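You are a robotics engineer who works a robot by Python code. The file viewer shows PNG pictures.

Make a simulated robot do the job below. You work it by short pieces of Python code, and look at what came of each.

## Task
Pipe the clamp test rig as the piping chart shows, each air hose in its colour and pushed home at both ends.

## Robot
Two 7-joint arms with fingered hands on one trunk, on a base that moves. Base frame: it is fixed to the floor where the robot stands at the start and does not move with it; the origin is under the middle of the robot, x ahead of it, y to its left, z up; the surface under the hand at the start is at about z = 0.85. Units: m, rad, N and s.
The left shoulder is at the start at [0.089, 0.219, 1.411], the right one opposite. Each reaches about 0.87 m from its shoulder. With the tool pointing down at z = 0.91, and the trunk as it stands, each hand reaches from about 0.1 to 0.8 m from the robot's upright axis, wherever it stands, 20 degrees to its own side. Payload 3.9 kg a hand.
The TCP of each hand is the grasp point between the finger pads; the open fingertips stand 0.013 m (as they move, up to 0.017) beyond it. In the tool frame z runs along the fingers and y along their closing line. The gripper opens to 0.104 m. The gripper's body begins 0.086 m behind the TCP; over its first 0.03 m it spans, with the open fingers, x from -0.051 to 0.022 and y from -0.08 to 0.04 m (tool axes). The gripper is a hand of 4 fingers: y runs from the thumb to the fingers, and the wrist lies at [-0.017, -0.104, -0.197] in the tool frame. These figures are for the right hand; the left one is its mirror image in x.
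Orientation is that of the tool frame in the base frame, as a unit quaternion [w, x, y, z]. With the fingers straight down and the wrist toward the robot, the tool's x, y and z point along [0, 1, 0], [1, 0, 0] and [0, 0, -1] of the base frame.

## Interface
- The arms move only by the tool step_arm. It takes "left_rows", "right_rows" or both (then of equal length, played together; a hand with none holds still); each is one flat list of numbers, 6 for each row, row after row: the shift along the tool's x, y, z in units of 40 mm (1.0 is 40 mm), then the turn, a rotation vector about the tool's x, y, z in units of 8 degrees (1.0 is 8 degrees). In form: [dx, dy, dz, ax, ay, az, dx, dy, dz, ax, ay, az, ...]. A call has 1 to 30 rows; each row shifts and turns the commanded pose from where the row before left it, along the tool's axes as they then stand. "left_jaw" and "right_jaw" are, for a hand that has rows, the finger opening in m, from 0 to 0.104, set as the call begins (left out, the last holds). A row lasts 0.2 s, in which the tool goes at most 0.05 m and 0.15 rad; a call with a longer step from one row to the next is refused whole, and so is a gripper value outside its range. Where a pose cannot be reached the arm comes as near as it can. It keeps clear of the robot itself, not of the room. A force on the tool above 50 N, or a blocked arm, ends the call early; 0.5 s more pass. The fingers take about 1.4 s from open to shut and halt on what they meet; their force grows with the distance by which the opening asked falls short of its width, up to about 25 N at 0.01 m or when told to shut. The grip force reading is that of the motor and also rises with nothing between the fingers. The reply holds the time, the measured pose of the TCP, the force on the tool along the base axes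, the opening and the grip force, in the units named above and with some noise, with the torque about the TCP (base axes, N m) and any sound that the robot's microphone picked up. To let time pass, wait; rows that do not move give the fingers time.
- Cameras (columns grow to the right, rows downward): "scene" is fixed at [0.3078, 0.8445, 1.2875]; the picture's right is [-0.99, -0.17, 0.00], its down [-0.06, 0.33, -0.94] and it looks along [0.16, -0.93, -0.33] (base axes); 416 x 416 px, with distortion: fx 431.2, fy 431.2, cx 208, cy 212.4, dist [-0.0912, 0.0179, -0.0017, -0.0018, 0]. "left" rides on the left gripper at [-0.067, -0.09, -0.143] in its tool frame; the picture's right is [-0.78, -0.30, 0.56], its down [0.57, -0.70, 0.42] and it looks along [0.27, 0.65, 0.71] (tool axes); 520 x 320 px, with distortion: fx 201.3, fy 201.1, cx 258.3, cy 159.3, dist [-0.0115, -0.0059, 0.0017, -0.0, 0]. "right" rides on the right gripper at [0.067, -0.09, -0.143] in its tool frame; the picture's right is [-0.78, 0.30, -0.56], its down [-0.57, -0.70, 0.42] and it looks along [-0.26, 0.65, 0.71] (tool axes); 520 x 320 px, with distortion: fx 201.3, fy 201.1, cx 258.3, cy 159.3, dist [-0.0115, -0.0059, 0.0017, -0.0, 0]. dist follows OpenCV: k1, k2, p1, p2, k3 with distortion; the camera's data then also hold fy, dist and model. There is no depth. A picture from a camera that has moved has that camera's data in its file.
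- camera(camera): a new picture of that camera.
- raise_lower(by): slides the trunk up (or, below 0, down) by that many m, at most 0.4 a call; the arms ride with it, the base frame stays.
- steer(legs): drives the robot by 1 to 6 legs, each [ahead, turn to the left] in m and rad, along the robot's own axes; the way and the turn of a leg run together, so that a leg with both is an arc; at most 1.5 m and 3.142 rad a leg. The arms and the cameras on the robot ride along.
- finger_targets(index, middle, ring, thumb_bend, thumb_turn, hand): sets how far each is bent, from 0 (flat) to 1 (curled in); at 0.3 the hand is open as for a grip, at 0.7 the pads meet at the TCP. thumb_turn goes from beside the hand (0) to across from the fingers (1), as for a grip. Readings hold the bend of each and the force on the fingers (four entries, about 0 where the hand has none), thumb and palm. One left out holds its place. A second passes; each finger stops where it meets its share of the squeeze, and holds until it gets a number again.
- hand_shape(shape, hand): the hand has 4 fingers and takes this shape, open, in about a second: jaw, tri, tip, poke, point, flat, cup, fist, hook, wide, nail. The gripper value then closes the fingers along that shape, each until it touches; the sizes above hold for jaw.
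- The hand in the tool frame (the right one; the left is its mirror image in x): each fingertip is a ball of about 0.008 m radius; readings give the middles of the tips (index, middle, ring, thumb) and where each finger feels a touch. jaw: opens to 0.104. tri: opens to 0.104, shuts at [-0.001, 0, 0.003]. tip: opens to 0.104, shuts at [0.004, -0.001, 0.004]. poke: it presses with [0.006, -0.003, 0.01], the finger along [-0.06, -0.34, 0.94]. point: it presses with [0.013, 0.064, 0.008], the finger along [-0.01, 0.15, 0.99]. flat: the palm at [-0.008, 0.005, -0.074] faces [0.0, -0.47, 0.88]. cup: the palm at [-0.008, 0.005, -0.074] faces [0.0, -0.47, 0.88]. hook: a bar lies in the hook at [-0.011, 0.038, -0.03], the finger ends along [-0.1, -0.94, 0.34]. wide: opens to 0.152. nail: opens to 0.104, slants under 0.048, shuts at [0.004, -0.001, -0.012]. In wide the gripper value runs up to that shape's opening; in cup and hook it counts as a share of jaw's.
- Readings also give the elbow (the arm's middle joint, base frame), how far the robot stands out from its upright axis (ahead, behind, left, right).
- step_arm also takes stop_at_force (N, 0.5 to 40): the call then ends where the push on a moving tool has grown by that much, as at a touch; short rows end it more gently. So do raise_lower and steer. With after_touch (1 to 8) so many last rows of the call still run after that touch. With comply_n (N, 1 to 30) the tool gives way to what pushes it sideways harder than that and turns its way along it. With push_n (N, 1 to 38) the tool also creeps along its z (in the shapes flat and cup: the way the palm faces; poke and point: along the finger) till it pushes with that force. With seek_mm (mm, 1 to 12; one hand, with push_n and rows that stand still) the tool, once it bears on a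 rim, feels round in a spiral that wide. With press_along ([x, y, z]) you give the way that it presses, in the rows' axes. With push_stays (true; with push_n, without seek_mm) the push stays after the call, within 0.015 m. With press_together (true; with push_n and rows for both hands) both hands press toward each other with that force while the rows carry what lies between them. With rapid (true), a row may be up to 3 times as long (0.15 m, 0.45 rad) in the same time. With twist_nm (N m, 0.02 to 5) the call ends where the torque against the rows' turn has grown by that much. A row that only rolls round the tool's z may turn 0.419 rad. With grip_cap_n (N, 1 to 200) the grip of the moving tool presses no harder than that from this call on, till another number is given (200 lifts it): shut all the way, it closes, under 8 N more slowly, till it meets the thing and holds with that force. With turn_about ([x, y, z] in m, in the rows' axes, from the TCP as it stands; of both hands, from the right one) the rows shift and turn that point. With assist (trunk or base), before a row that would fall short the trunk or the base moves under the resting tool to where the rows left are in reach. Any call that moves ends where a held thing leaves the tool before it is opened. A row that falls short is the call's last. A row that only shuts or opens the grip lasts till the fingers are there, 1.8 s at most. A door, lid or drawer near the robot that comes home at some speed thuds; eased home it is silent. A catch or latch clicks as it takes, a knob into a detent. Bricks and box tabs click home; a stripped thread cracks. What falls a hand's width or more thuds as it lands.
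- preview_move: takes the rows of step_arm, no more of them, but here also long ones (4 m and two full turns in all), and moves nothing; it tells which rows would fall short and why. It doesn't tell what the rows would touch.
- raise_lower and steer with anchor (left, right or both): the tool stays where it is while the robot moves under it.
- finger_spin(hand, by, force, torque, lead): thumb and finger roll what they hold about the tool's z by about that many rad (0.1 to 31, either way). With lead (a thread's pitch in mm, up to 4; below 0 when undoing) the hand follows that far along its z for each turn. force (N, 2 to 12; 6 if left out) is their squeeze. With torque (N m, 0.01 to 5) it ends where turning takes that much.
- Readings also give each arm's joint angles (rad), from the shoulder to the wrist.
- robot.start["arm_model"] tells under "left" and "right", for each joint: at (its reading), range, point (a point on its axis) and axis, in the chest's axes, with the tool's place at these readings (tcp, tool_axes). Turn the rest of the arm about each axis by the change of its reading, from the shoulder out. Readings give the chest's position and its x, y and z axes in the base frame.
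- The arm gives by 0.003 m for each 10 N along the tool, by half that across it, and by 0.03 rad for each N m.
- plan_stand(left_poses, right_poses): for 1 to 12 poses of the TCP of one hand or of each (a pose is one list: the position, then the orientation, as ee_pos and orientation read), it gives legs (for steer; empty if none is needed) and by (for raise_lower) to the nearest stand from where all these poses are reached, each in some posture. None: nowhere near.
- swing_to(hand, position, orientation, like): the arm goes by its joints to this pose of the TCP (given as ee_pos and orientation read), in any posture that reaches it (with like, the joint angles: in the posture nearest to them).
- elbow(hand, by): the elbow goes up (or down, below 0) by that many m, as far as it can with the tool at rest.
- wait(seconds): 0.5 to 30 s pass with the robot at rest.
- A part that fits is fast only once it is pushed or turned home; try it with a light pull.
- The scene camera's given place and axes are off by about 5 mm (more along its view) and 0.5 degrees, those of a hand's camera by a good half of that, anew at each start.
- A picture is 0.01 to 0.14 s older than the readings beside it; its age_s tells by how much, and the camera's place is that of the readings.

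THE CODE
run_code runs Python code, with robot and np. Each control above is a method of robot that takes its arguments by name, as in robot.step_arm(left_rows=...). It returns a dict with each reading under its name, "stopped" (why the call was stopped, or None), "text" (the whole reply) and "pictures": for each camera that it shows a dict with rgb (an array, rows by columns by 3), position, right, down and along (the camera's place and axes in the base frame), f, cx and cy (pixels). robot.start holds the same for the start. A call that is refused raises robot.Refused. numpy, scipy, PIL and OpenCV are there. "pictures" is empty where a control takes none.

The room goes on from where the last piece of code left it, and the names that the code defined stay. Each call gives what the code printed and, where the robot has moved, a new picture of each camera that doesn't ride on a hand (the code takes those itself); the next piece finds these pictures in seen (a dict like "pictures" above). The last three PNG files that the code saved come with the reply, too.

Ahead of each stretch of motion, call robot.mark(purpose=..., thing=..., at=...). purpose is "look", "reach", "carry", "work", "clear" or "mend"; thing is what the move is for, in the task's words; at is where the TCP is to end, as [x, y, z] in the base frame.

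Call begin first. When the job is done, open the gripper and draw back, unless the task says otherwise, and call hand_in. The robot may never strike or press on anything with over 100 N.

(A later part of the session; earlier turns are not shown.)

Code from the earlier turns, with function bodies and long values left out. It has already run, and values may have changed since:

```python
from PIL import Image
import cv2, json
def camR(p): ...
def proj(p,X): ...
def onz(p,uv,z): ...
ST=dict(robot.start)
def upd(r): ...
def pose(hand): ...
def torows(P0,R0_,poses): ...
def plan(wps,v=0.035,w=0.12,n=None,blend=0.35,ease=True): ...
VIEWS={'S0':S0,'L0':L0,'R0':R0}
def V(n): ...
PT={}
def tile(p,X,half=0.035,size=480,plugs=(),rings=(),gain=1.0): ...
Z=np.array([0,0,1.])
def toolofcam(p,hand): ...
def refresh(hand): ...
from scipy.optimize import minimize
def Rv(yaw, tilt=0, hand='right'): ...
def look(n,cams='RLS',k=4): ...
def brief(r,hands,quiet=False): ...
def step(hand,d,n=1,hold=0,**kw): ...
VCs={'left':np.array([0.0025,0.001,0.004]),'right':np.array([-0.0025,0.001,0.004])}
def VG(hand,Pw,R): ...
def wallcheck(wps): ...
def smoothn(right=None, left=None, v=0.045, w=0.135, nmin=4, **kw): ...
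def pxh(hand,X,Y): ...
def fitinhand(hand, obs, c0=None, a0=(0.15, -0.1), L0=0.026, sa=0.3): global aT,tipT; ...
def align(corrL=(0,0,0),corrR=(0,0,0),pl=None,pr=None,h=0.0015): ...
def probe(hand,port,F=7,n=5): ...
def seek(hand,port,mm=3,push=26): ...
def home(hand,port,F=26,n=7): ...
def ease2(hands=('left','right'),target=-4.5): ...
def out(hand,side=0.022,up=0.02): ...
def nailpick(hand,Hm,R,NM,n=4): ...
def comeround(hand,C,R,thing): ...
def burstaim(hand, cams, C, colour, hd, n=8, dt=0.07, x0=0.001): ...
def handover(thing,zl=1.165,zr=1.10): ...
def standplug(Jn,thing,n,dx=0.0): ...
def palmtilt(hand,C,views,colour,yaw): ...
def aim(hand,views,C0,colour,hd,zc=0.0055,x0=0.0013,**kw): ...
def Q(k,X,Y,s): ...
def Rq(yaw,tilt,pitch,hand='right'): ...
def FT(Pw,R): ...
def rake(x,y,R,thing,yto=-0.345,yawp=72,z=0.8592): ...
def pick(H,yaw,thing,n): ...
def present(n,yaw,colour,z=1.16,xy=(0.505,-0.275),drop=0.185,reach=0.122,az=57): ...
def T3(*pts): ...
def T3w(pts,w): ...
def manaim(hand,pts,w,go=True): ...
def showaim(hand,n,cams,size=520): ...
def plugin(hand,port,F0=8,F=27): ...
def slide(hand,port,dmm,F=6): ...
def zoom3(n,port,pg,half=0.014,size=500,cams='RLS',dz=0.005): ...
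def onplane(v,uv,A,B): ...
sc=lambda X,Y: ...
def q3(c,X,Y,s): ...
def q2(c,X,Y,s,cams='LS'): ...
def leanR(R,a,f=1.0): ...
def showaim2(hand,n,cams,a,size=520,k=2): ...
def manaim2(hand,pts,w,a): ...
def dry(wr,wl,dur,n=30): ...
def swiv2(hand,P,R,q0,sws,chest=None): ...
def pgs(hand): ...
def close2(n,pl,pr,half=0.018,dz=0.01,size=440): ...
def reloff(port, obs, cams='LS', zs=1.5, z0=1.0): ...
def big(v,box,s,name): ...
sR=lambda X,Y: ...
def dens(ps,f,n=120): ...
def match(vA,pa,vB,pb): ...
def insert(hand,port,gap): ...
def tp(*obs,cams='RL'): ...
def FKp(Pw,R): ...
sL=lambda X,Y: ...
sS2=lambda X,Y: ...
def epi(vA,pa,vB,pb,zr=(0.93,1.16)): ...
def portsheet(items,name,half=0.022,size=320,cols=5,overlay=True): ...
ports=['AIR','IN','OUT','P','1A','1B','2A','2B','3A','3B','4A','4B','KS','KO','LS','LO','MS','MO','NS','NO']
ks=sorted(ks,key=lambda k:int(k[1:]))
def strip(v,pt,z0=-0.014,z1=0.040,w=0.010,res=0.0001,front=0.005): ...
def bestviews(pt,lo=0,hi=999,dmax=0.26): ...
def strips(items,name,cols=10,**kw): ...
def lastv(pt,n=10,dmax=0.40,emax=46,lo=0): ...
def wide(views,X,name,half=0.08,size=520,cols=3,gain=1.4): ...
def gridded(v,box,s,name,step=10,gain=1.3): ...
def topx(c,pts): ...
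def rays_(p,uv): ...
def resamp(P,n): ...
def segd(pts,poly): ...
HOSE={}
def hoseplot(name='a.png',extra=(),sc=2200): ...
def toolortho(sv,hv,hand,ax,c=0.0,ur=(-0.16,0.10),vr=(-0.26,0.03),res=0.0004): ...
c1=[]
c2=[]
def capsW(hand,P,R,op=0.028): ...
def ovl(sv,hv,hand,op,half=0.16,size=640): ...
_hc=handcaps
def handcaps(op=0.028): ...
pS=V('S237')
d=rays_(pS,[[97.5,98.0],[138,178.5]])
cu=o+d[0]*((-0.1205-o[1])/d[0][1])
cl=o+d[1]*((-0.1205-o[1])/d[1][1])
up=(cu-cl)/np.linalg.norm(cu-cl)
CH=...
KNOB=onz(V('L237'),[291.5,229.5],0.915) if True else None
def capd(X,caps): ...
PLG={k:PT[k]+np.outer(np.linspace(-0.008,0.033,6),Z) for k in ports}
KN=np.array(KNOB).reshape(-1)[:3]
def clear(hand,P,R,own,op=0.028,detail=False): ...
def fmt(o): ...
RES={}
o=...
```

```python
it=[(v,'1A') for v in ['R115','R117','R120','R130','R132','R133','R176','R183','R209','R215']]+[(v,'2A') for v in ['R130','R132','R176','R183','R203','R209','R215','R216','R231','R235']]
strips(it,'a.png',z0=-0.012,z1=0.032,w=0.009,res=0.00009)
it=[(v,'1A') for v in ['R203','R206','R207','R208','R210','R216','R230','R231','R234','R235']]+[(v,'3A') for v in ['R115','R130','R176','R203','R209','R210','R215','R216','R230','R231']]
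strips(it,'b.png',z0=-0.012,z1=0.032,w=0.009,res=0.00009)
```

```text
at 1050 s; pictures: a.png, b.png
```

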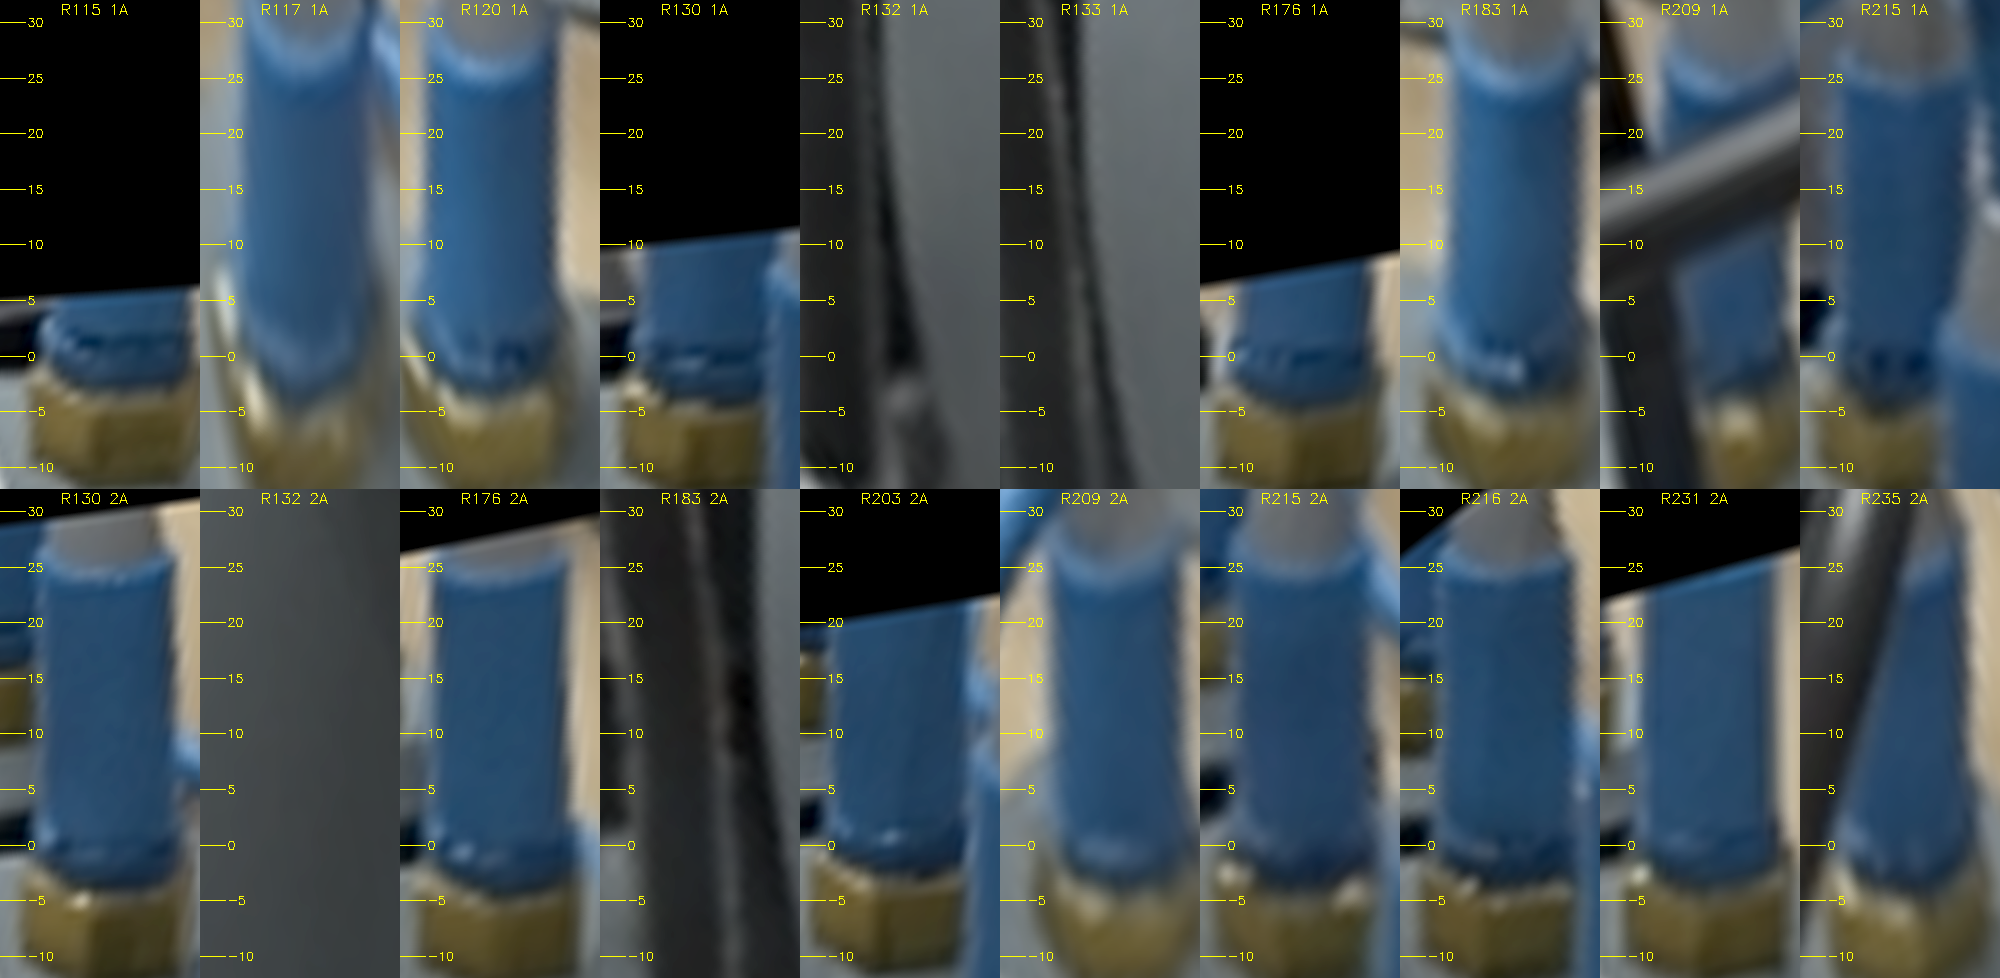

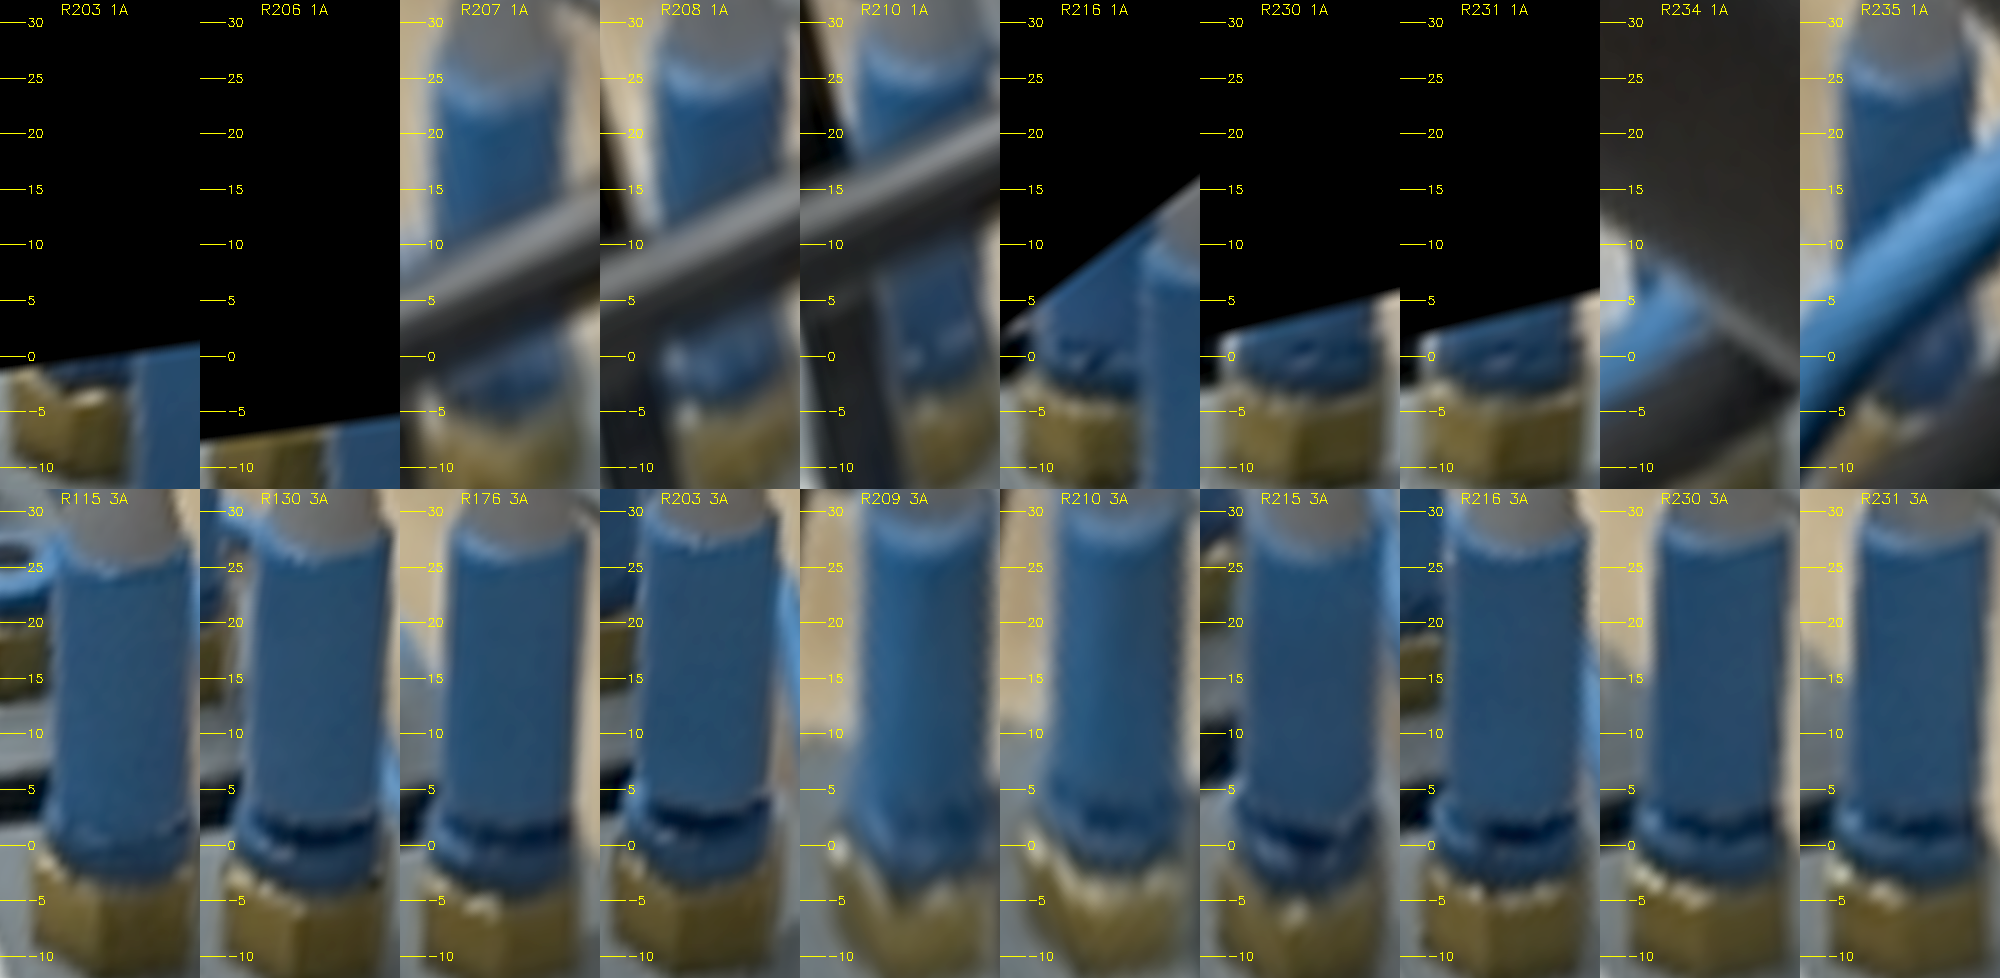

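```python
for nm,X in list(HOSE.items()):
    a,b=nm.split('-')
    def fix(X,pt):
        top=PT[pt]+Z*0.036;i=np.argmax((X[:,2]>top[2]+0.028)) 
        return np.vstack([top,top+Z*0.012+(X[i]-top)*[0.15,0.15,0],X[i:]])
    X=fix(X,a)
    if b!='P': X=fix(X[::-1],b)[::-1]
    HOSE[nm]=resamp(X,120)
HP=np.vstack([X[1:-1:2] for X in HOSE.values()])
HS=np.concatenate([np.minimum(np.arange(1,119,2),119-np.arange(1,119,2))/119*np.linalg.norm(np.diff(X,axis=0),axis=1).sum() for X in HOSE.values()])
CH2=CH[(CH[:,2]<1.25)][::1]
def pcost(P,R,own,op,hand='right'):
    caps=capsW(hand,P,R,op);c=0
    m=np.linalg.norm(HP-(P+R@[0,-0.04,-0.1]),axis=1)<0.2
    if m.any():
        d=capd(HP[m],caps).min(1)-0.003;c+=(np.maximum(0,0.006-d)**2/(0.03+HS[m])).sum()*300
    for k,X in PLG.items():
        if np.linalg.norm(X[0,:2]-P[:2])<0.11:
            d=capd(X,caps).min()-0.0062;c+=max(0,(0.004 if k==own else 0.012)-d)**2*3e4
    m=np.abs(CH2[:,1]-P[1])<0.16;c+=max(0,0.017-capd(CH2[m],caps).min())**2*3e4
    c+=max(0,0.006-(capd(KN[None]-Z*0.008,caps).min()-0.013))**2*3e4
    return c
def wpose(port,x): return VG('right',PT[port]+Z*0.020+np.array(x[:3])/1000,Rq(x[3],x[4],x[5]))
def optway(port,x0,op=0.024,hs=(0,10,30,55,80,110,140,175),seed=None):
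    n=len(hs)
    def unpack(v):
        v=v.reshape(n,5).copy();v[0,:2]=0;return np.c_[v[:,:2],hs,v[:,2:]]
    def f(v):
        W=unpack(v);c=0
        for i in range(n):
            c+=pcost(*wpose(port,W[i]),port,op)
            if i<n-1: c+=pcost(*wpose(port,(W[i]+W[i+1])/2),port,op)
        D=np.diff(W,axis=0);c+=(D[:,:2]**2).sum()*2e-4+(D[:,3:]**2).sum()*6e-4+(np.diff(D,axis=0)[:,[0,1,3,4,5]]**2).sum()*2e-4
        c+=max(0,abs(W[0,5])-10)**2*0.05+W[0,4]**2*3e-4;return c
    v0=np.tile([0,0,*x0],(n,1)).astype(float)
    if seed is not None: v0[1:,:2]=np.outer(np.clip(np.array(hs[1:])/30,0,1),seed)
    s=minimize(f,v0.ravel(),method='L-BFGS-B',options=dict(maxiter=25,eps=0.05));return s.fun,unpack(s.x)
import time
t0=time.time();c,W3=optway('3A',(38,-10,10));print(round(c,2),round(time.time()-t0));print(W3.round(0))
for w in W3: print(fmt(clear('right',*wpose('3A',w),'3A',0.024)))
```

```text
0.27 57
[[  0.   0.   0.  38.  -7.  10.]
 [  3.  -2.  10.  40.  -5.   8.]
 [  7.   1.  30.  39.  -6.   7.]
 [ 10.   6.  55.  37.  -7.   7.]
 [ 10.   7.  80.  37.  -8.   8.]
 [  7.   5. 110.  37.  -9.   9.]
 [  3.   2. 140.  37. -10.   9.]
 [ -1.  -1. 175.  37. -10.  10.]]
plug 11(2A) own 6 chart 16 low 0.919 knob 198 4A-MS:3@128 3B-NO:3@48
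plug 13(2A) own 5 chart 18 low 0.929 knob 202 
plug 18(2A) own 11 chart 18 low 0.950 knob 207 
plug 34(2A) own 32 chart 18 low 0.974 knob 212 
plug 56(2A) own 57 chart 27 low 0.999 knob 220 
plug 85(2A) own 83 chart 41 low 1.029 knob 236 
plug 114(2A) own 111 chart 56 low 1.058 knob 255 
plug 149(2A) own 144 chart 74 low 1.093 knob 279
at 1050 s; pictures: none, as the robot has not moved
```

```python
t0=time.time();c,WO=optway('OUT',(35,-10,10));print(round(c,2),round(time.time()-t0));print(WO.round(0))
for w in WO: print(fmt(clear('right',*wpose('OUT',w),'OUT',0.024)))
```

```text
0.0 129
[[  0.   0.   0.  31.  -0.   8.]
 [ -1.  -1.  10.  30.  -1.   7.]
 [ -2.  -2.  30.  30.  -2.   6.]
 [ -2.  -2.  55.  30.  -2.   6.]
 [ -3.  -3.  80.  30.  -2.   5.]
 [ -3.  -3. 110.  30.  -2.   5.]
 [ -3.  -3. 140.  30.  -2.   5.]
 [ -3.  -3. 175.  30.  -2.   5.]]
plug 16(IN) own 7 chart 54 low 0.920 knob 7 
plug 18(IN) own 7 chart 57 low 0.930 knob 16 
plug 22(IN) own 11 chart 59 low 0.951 knob 35 
plug 38(IN) own 30 chart 62 low 0.976 knob 59 
plug 60(IN) own 53 chart 71 low 1.001 knob 84 
plug 87(IN) own 83 chart 84 low 1.031 knob 113 
plug 116(IN) own 112 chart 97 low 1.061 knob 143 
plug 150(IN) own 147 chart 111 low 1.096 knob 178 
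at 1050 s; pictures: none, as the robot has not moved
```

```python
def pathcheck(wps,own,op=0.024,n=24,blend=0.35):
    ps=plan([pose('right')]+wps,n=n,blend=blend)
    for P,R in ps[::2]+[ps[-1]]: print((P*1000).round(0),fmt(clear('right',P,R,own,op)))
    wallcheck(wps);print(robot.preview_move(right_rows=torows(*pose('right'),ps))['text'][:700])
refresh('right')
wA=[VG('right',[0.555,-0.16,1.085],Rq(60,-4,5)),VG('right',[0.560,-0.045,1.075],Rq(38,-8,8)),wpose('3A',(9,5,85,37,-8,8)),wpose('3A',(9,4,55,38,-7,8)),wpose('3A',(5,0,26,39,-6,8))]
pathcheck(wA,'3A')
t=robot.preview_move(right_rows=torows(*pose('right'),plan([pose('right')]+wA+[wpose('3A',(0,0,-8,38,-7,10)),wpose('3A',(9,5,140,37,-8,8)),wpose('OUT',(-3,-3,160,30,-2,5)),wpose('OUT',(0,0,-8,31,0,8))],n=30)))['text'];print(t[:900])
```

```text
[ 548. -283. 1047.] plug 196(4A) own 236 chart 145 low 1.035 knob 470 
[ 549. -254. 1057.] plug 175(4A) own 214 chart 123 low 1.045 knob 444 
[ 550. -224. 1067.] plug 158(4A) own 194 chart 103 low 1.054 knob 420 
[ 551. -194. 1077.] plug 146(4A) own 177 chart 86 low 1.063 knob 397 
[ 553. -164. 1084.] plug 136(4A) own 161 chart 73 low 1.070 knob 373 
[ 554. -131. 1086.] plug 127(4A) own 144 chart 64 low 1.071 knob 347 
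[ 556.  -99. 1084.] plug 121(4A) own 129 chart 60 low 1.069 knob 318 
[ 557.  -66. 1081.] plug 119(4A) own 119 chart 56 low 1.065 knob 290 
[ 559.  -40. 1065.] plug 108(2A) own 102 chart 48 low 1.049 knob 259 
[ 559.  -29. 1034.] plug 75(2A) own 73 chart 35 low 1.018 knob 234 
[ 559.  -25. 1002.] plug 44(2A) own 44 chart 22 low 0.985 knob 217 3A-NS:3@71
[556. -28. 969.] plug 19(2A) own 15 chart 18 low 0.953 knob 208 
[555. -29. 961.] plug 16(2A) own 10 chart 18 low 0.945 knob 206 
  worst elbow y -0.458 wrist y -0.387 reach 0.473 0.538
every row is in reach
right fingertips at the last pose, as now bent (base frame): [[0.565, -0.008, 0.956], [0.578, -0.024, 0.954], [0.578, -0.056, 1.013], [0.537, -0.044, 0.962]]
right hand would fall short: row 26, 27, 28, 29, 30 (row 26: the arm would meet the other arm; short by 0.028 m and 0.017 rad; another posture of the arm reaches the last pose; with assist the robot looks for a place from which the rows are in reach)
right fingertips at the last pose, as now bent (base frame): [[0.538, 0.213, 0.921], [0.548, 0.196, 0.921], [0.54, 0.169, 0.982], [0.504, 0.182, 0.928]]
at 1050 s; pictures: scene
```

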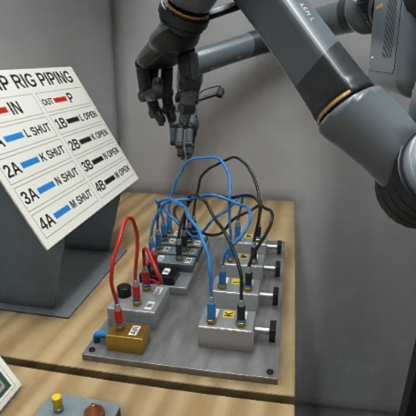

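```python
robot.mark(purpose='mend',thing='blue hose plug at 3A, crept out of its port',at=[float(x) for x in wpose('3A',(0,0,0,38,-7,10))[0]])
r=smoothn(right=wA,v=0.034,hold=2,right_jaw=0.024,quiet=False)
look(238,'RLS',4)
big('R238',(60,0,420,320),4,'a.png')
wide(['R238','S238','L238'],PT['3A']+Z*0.04,'b.png',half=0.07,size=600)
strips([('R238',p) for p in ['3A','2A','1A','3B','2B','1B','P','OUT']],'c.png',cols=8)
```

```text
rows 22
  1055.6 right [0.5556, -0.029, 0.9623] F [-0.3, 0.8, 0.5] open 0.0243 grip 0.2 ff [0.0, 0.1, 0.1, 0.0, 0.0, 0.0]
at 1056 s; pictures: scene, a.png, b.png, c.png
```

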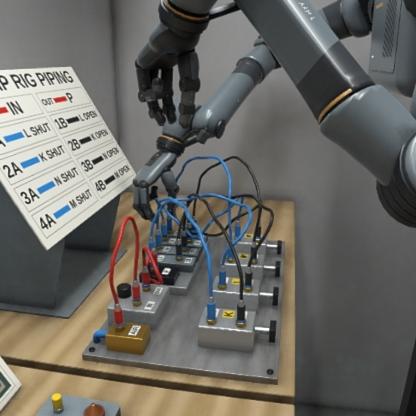

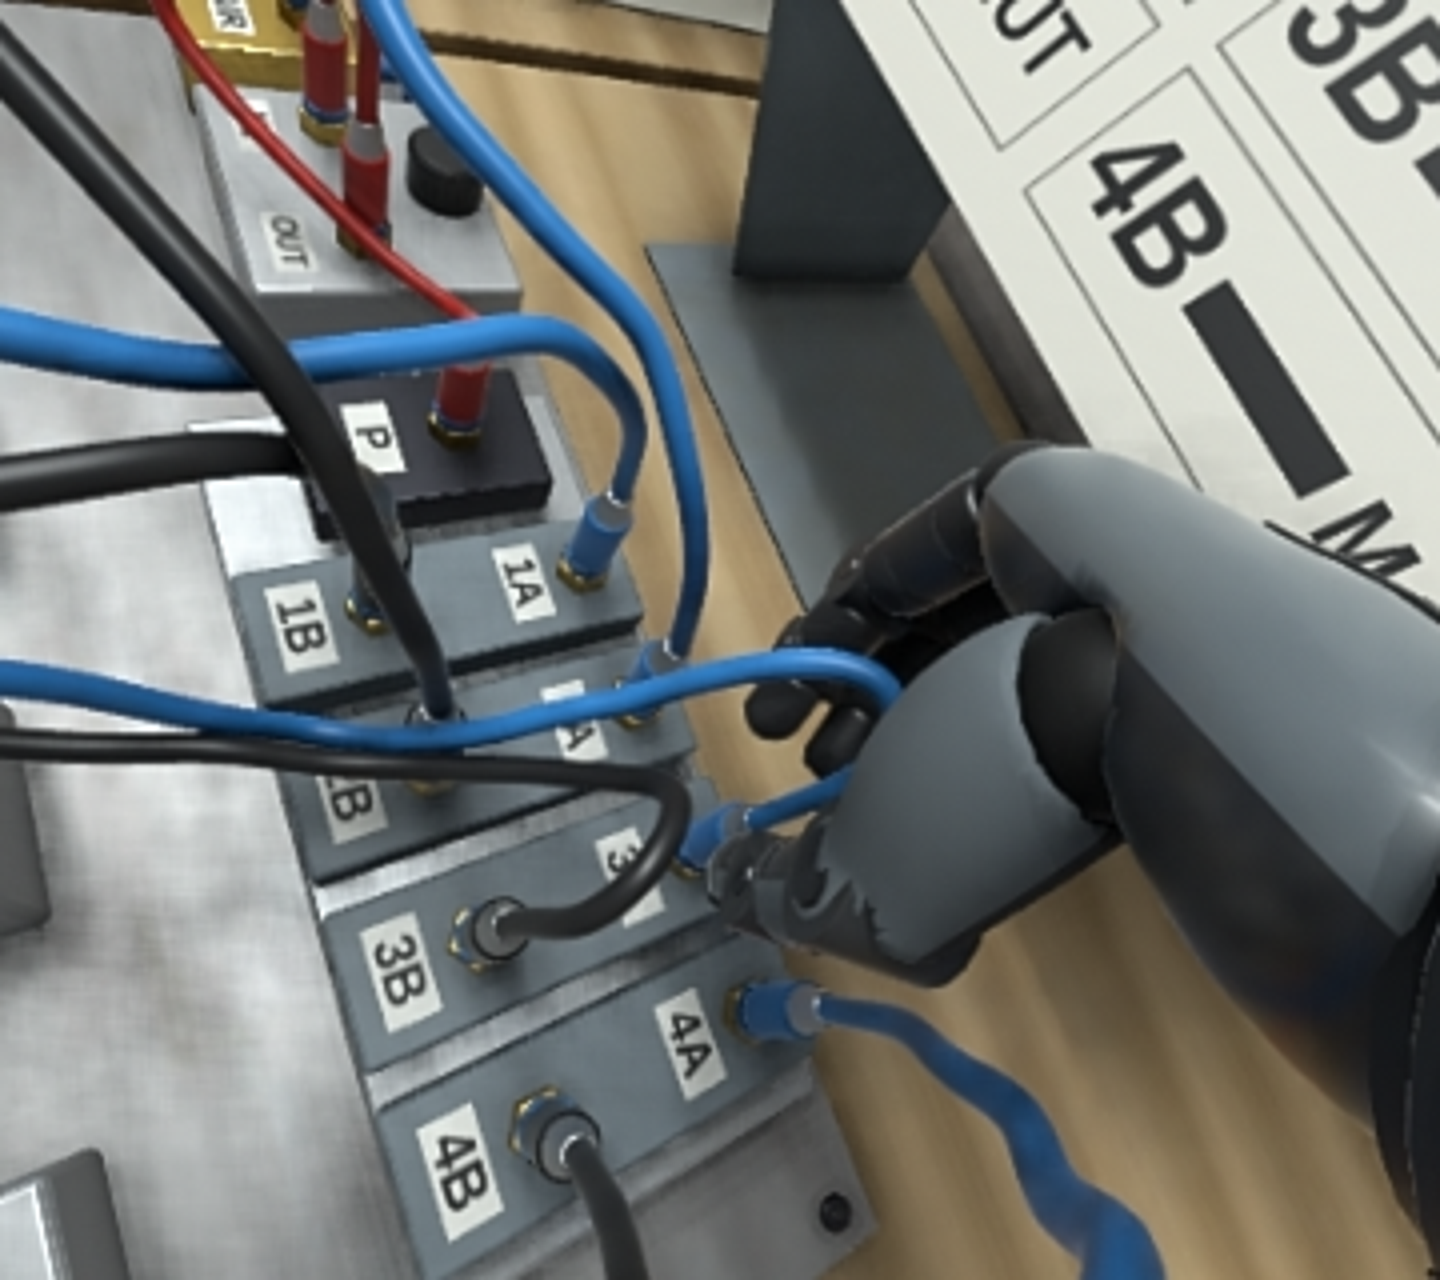

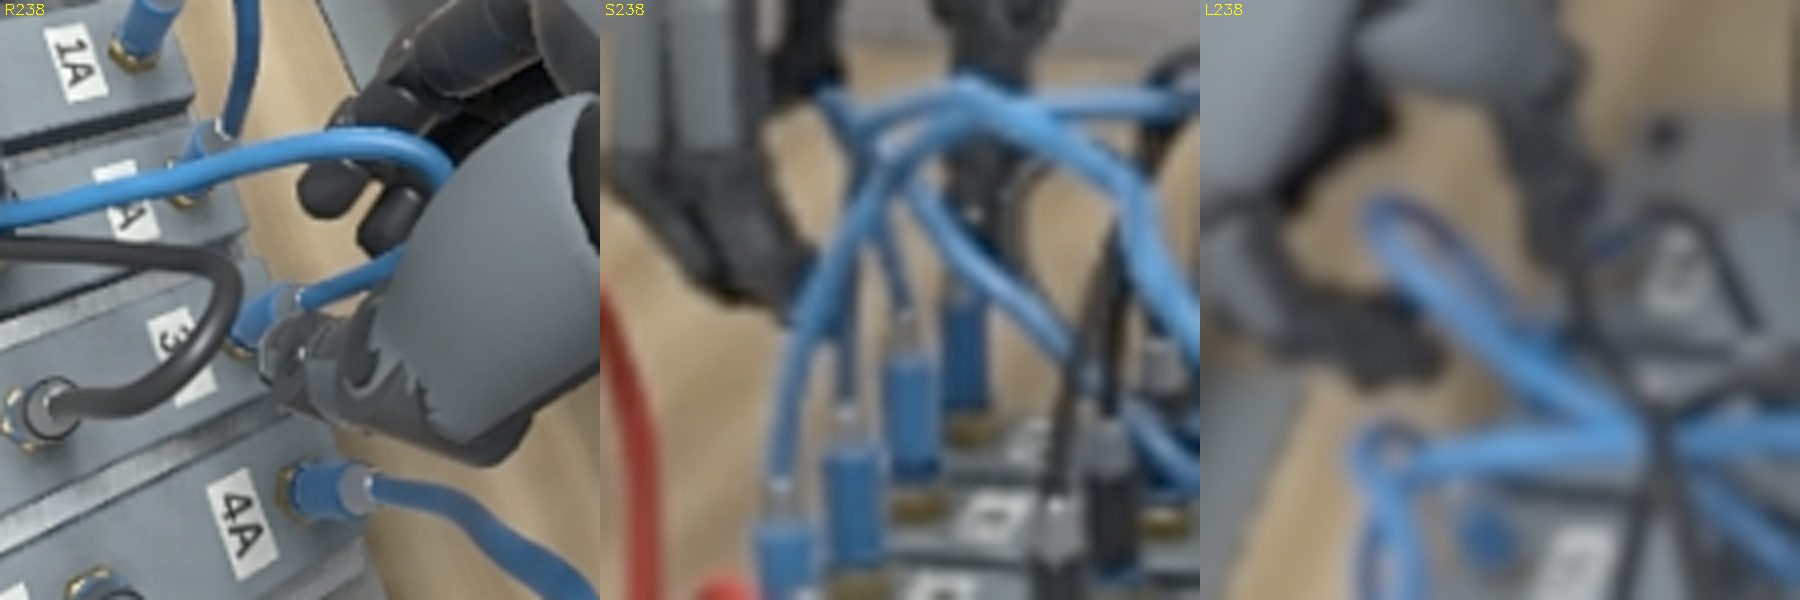

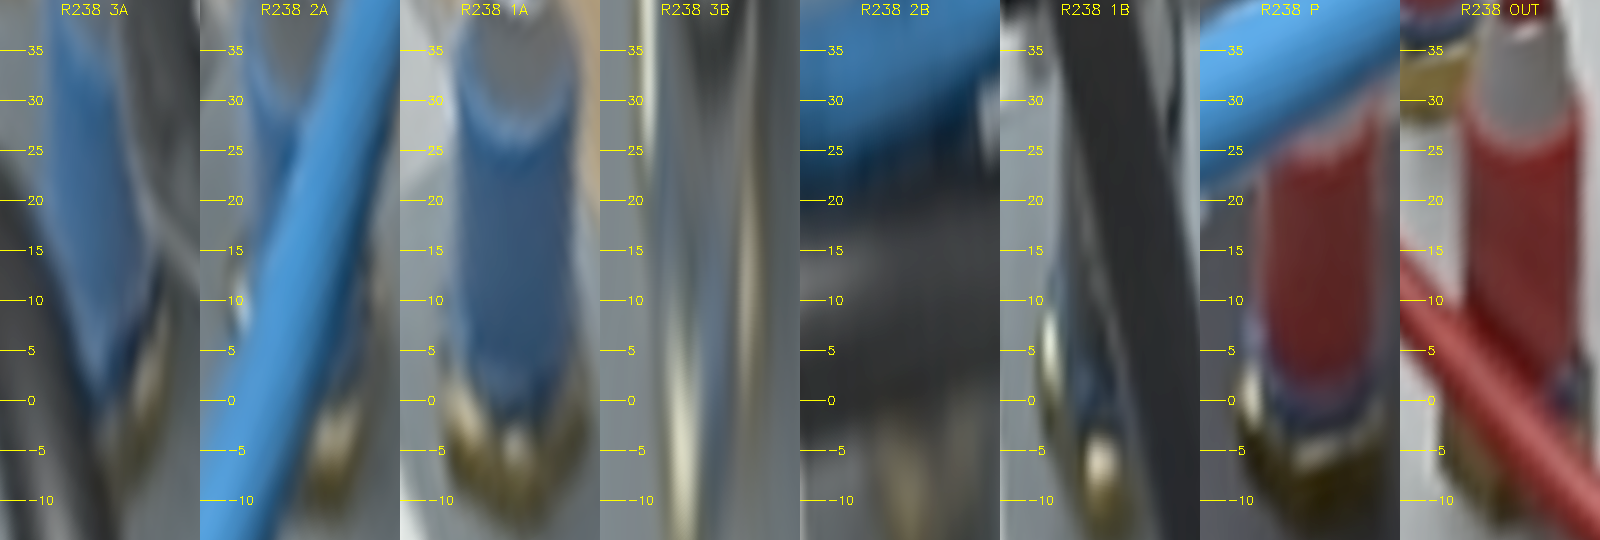

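```python
ims=[]
for v in('R238','S238'):
    im,g=tile(V(v),PT['3A']+Z*0.03,half=0.045,size=800,plugs=[(PT['3A']+Z*0.015,-Z),(PT['4A']+Z*0.0125,-Z),(PT['2A']+Z*0.0125,-Z)],gain=1.6);im=np.ascontiguousarray(im)
    P,R=pose('right');p=V(v)
    for t in [ST['right_fingertips'][i] for i in(0,1,3)]:
        X=P+R@np.array(t);uv=((proj(p,X)[0]-g[:2]+0.5)*g[2]).astype(int);d=(X-p['position'])@camR(p)[2];cv2.circle(im,tuple(uv),int(0.008*p['f']/d*g[2]),(255,255,0),1)
    ims.append(cv2.resize(im,(800,800)))
Image.fromarray(np.hstack(ims)).save('a.png');print(ST['right_fingertips'])
```

```text
[[0.0086, 0.0191, 0.0044], [-0.0109, 0.0194, 0.0037], [-0.03, -0.0068, -0.0535], [-0.0001, -0.0211, 0.0034]]
at 1056 s; pictures: a.png
```

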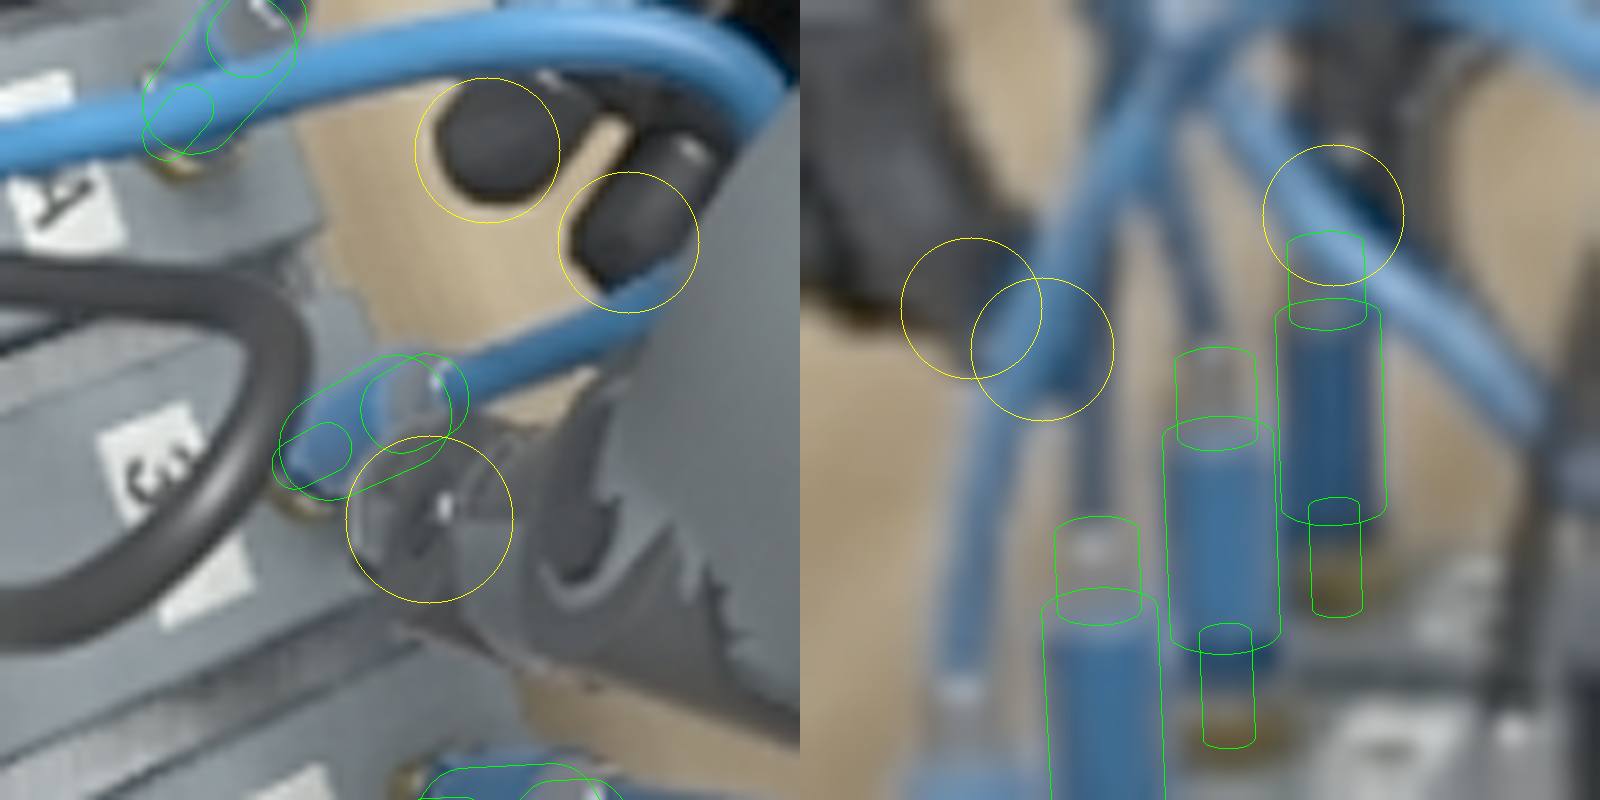

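```python
g3=wpose('3A',(0,0,-1,38,-6,9))
r=smoothn(right=[g3],v=0.012,hold=2,quiet=False)
P,R=pose('right');print('V-port',((P+R@VCs['right']-PT['3A'])*1000).round(1))
look(239,'RLS',3)
def tipview(n,port,name='a.png',dz=0.015,half=0.04,cams='RS'):
    ims=[]
    for c in cams:
        v=c+str(n);im,g=tile(V(v),PT[port]+Z*0.02,half=half,size=800,plugs=[(PT[port]+Z*dz,-Z)],gain=1.6);im=np.ascontiguousarray(im)
        P,R=pose('right');p=V(v)
        for t in [ST['right_fingertips'][i] for i in(0,1,3)]:
            X=P+R@np.array(t);uv=((proj(p,X)[0]-g[:2]+0.5)*g[2]).astype(int);d=(X-p['position'])@camR(p)[2];cv2.circle(im,tuple(uv),int(0.008*p['f']/d*g[2]),(255,255,0),1)
        ims.append(cv2.resize(im,(800,800)))
    Image.fromarray(np.hstack(ims)).save(name)
tipview(239,'3A');big('R239',(60,0,420,320),3,'b.png')
```

```text
rows 4
  1056.9 right [0.5491, -0.0303, 0.9352] F [0.1, 0.8, 0.6] open 0.0243 grip 0.0 ff [0.1, 0.1, 0.1, 0.1, 0.0, 0.1]
V-port [-1.8  0.5 19.6]
at 1057 s; pictures: scene, a.png, b.png
```

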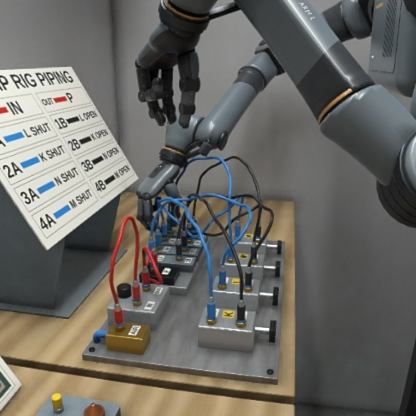

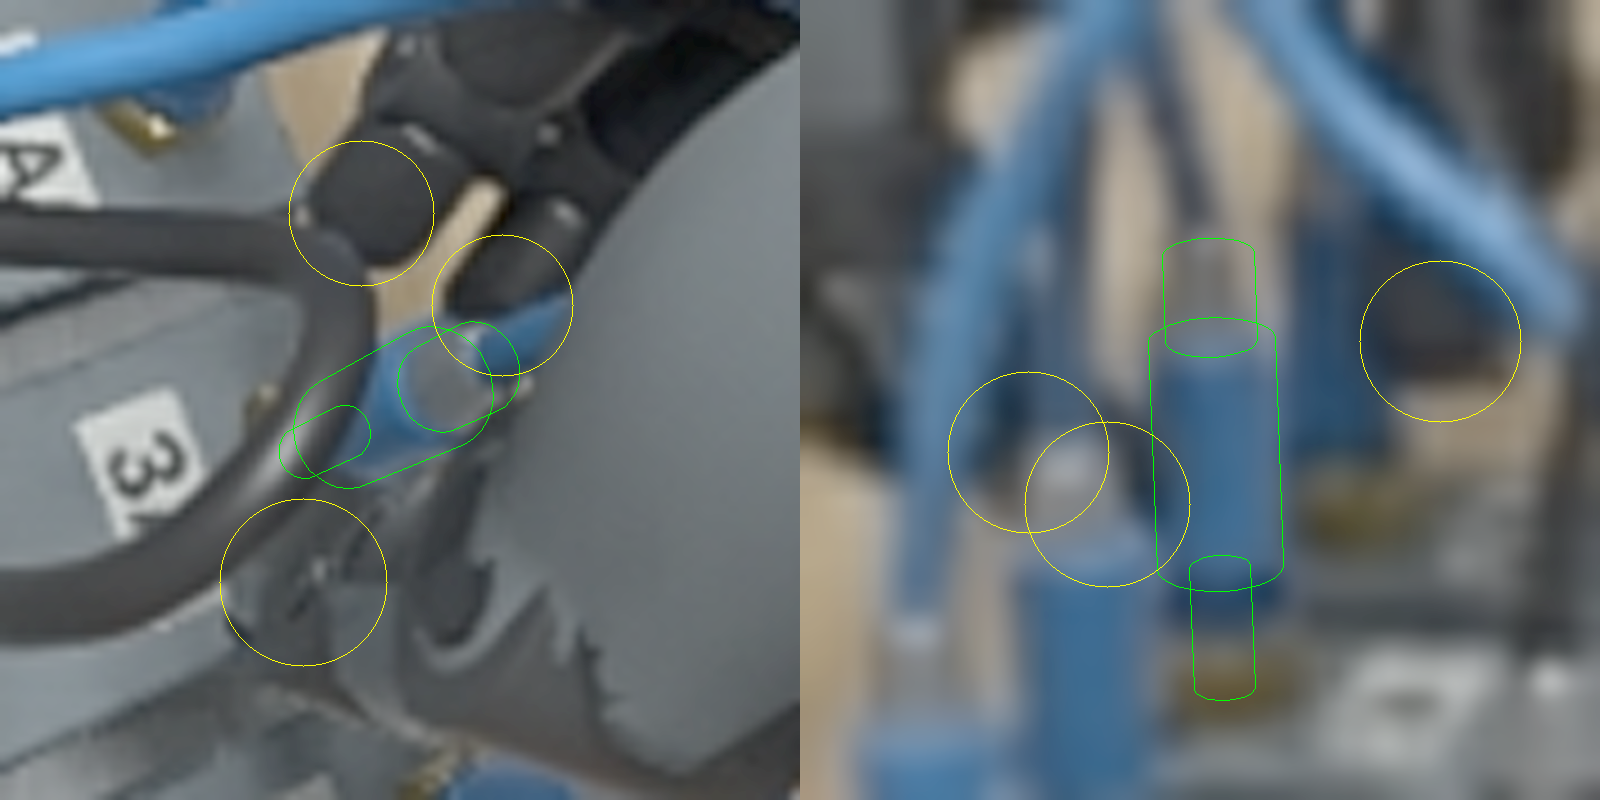

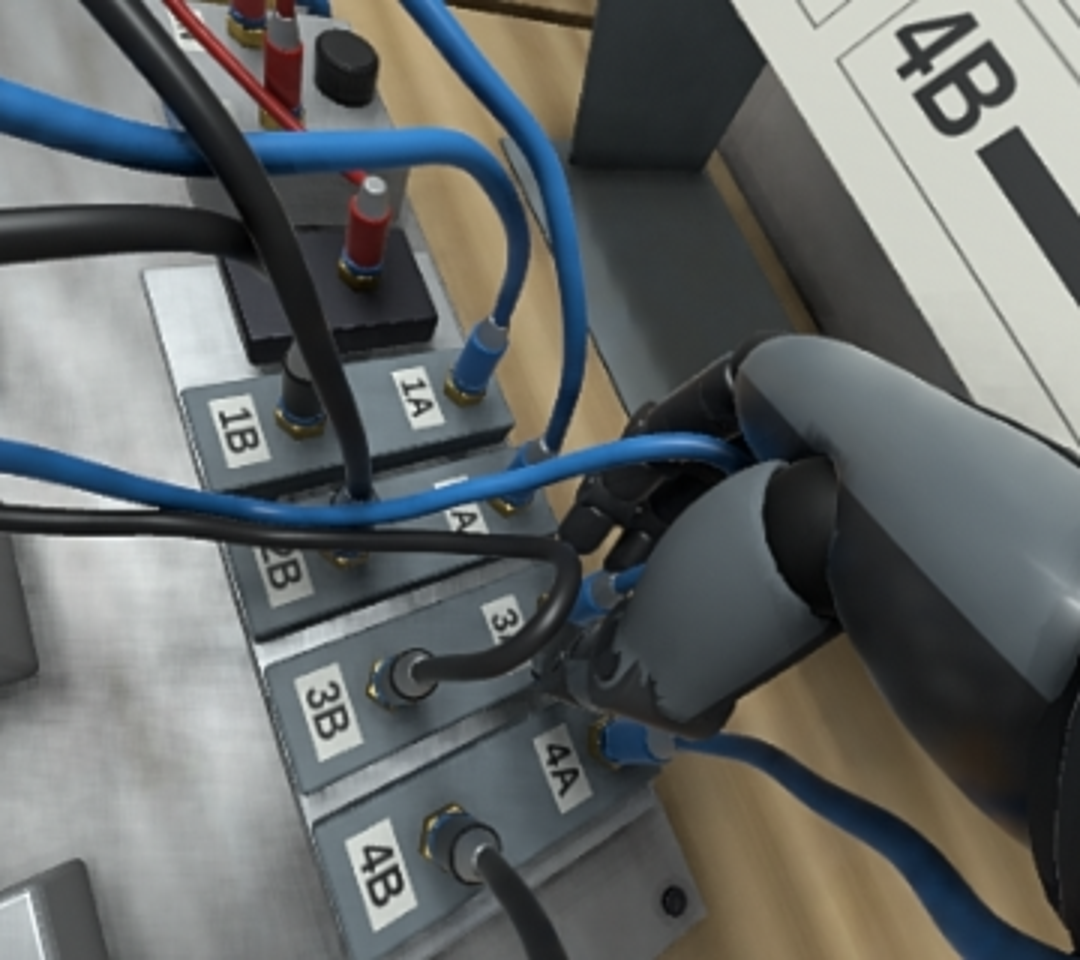

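```python
r=step('right',[0.0017,-0.0005,0],n=1,hold=4,right_jaw=0.0,grip_cap_n=18)
P,R=pose('right');print('V-port',((P+R@VCs['right']-PT['3A'])*1000).round(1),'mean F',ST['right_mean force'],ST['right_wrist_torque'])
print(ST['right_fingertips'],ST['right_touch'])
look(240,'RS',3);tipview(240,'3A')
```

```text
1058.4 right [0.5496, -0.0306, 0.9339] F [-0.5, 0.1, 1.5] open 0.0076 grip 10.4 ff [2.5, 1.6, 0.0, 0.0, 3.8, 0.0]
V-port [-1.  -0.8 18.9] mean F [0.26, 0.02, 0.06] [0.01, -0.03, -0.02]
[[0.0084, 0.0091, 0.0039], [-0.0103, 0.0133, 0.0028], [-0.0299, -0.0068, -0.0548], [-0.0001, -0.0108, 0.002]] [[0.0029, 0.005, 0.0042], [-0.0075, 0.0065, 0.0042], None, [-0.0005, -0.0043, 0.0008]]
at 1058 s; pictures: scene, a.png
```

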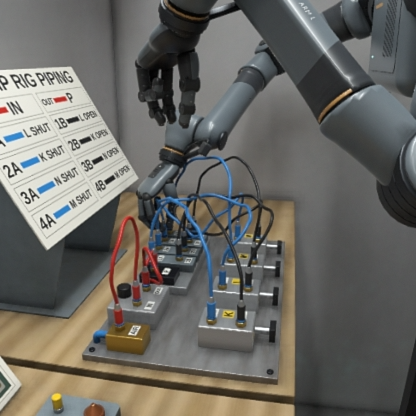

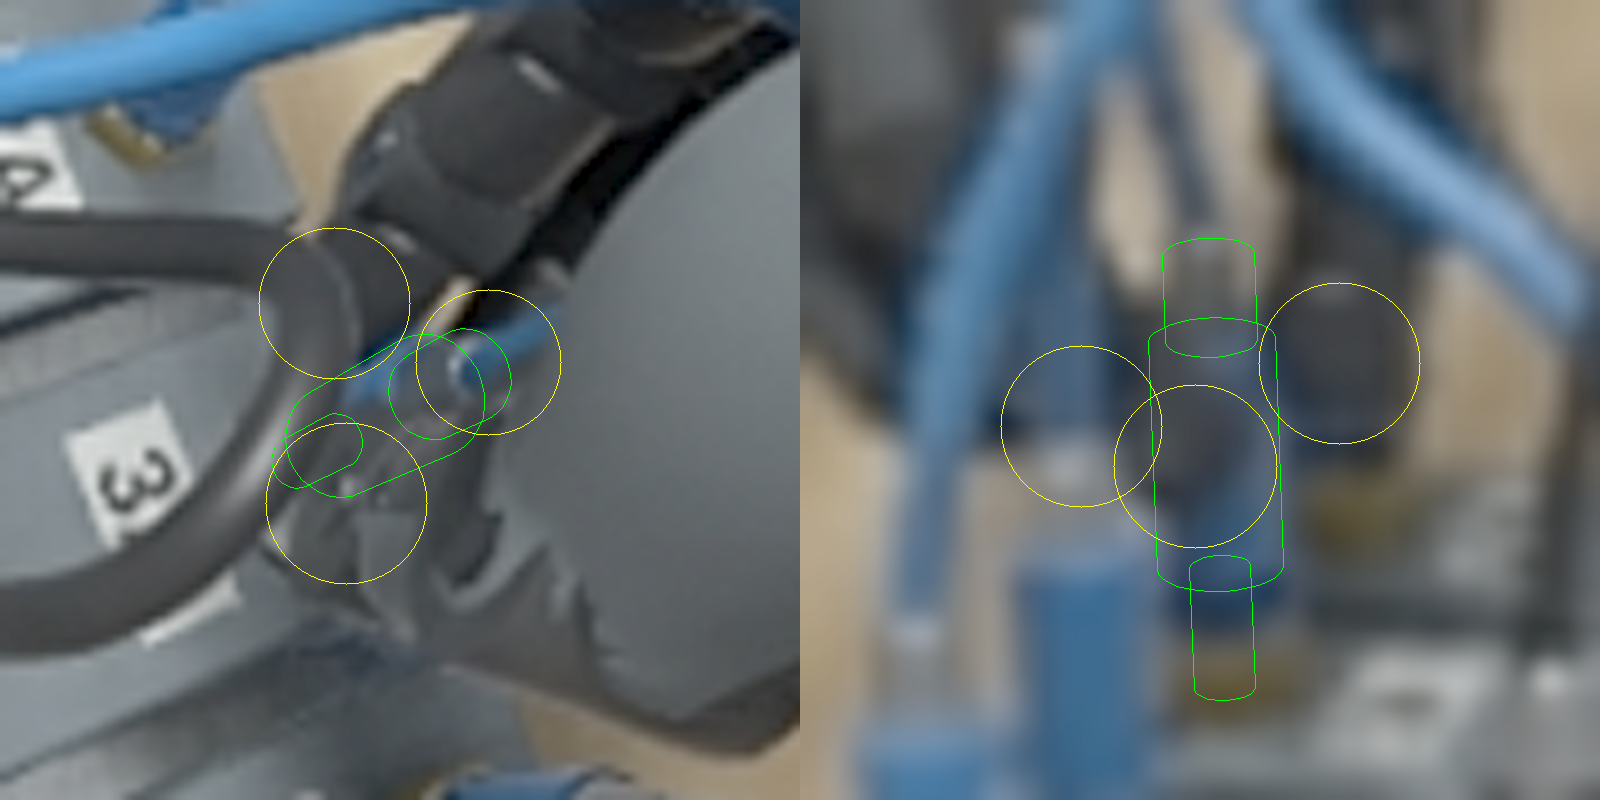

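```python
P,R=refresh('right');robot.mark(purpose='mend',thing='blue hose plug pushed home in 3A',at=[float(x) for x in P-Z*0.003])
z0=P[2];aT=R.T@(-Z)
r=upd(robot.step_arm(right_rows=[0]*6*8,push_n=24,press_along=[float(x) for x in aT]));brief(r,('right',))
P,R=refresh('right');print('dz',round((P[2]-z0)*1000,1),'mean F',ST['right_mean force'],ST['right_wrist_torque']);print(ST['right_fingertips'],ST['right_touch'])
look(241,'RS',6);strips([('S237','3A'),('S240','3A'),('S241','3A'),('S241','2A'),('S241','4A')],'a.png',cols=5)
```

```text
1060.4 right [0.5498, -0.0271, 0.9228] F [-5.7, 0.3, 16.1] open 0.0081 grip 17.6 ff [0.0, 10.1, 0.1, 0.0, 18.5, 0.0]
dz -11.7 mean F [-3.42, 0.0, 14.23] [-0.09, -0.01, 0.0]
[[0.0069, -0.0003, 0.0007], [-0.0116, 0.0118, 0.0021], [-0.0295, -0.0046, -0.0638], [0.0026, -0.0092, 0.0022]] [None, [-0.0092, 0.0057, 0.0021], None, [-0.0006, -0.0031, 0.001]]
at 1060 s; pictures: scene, a.png
```

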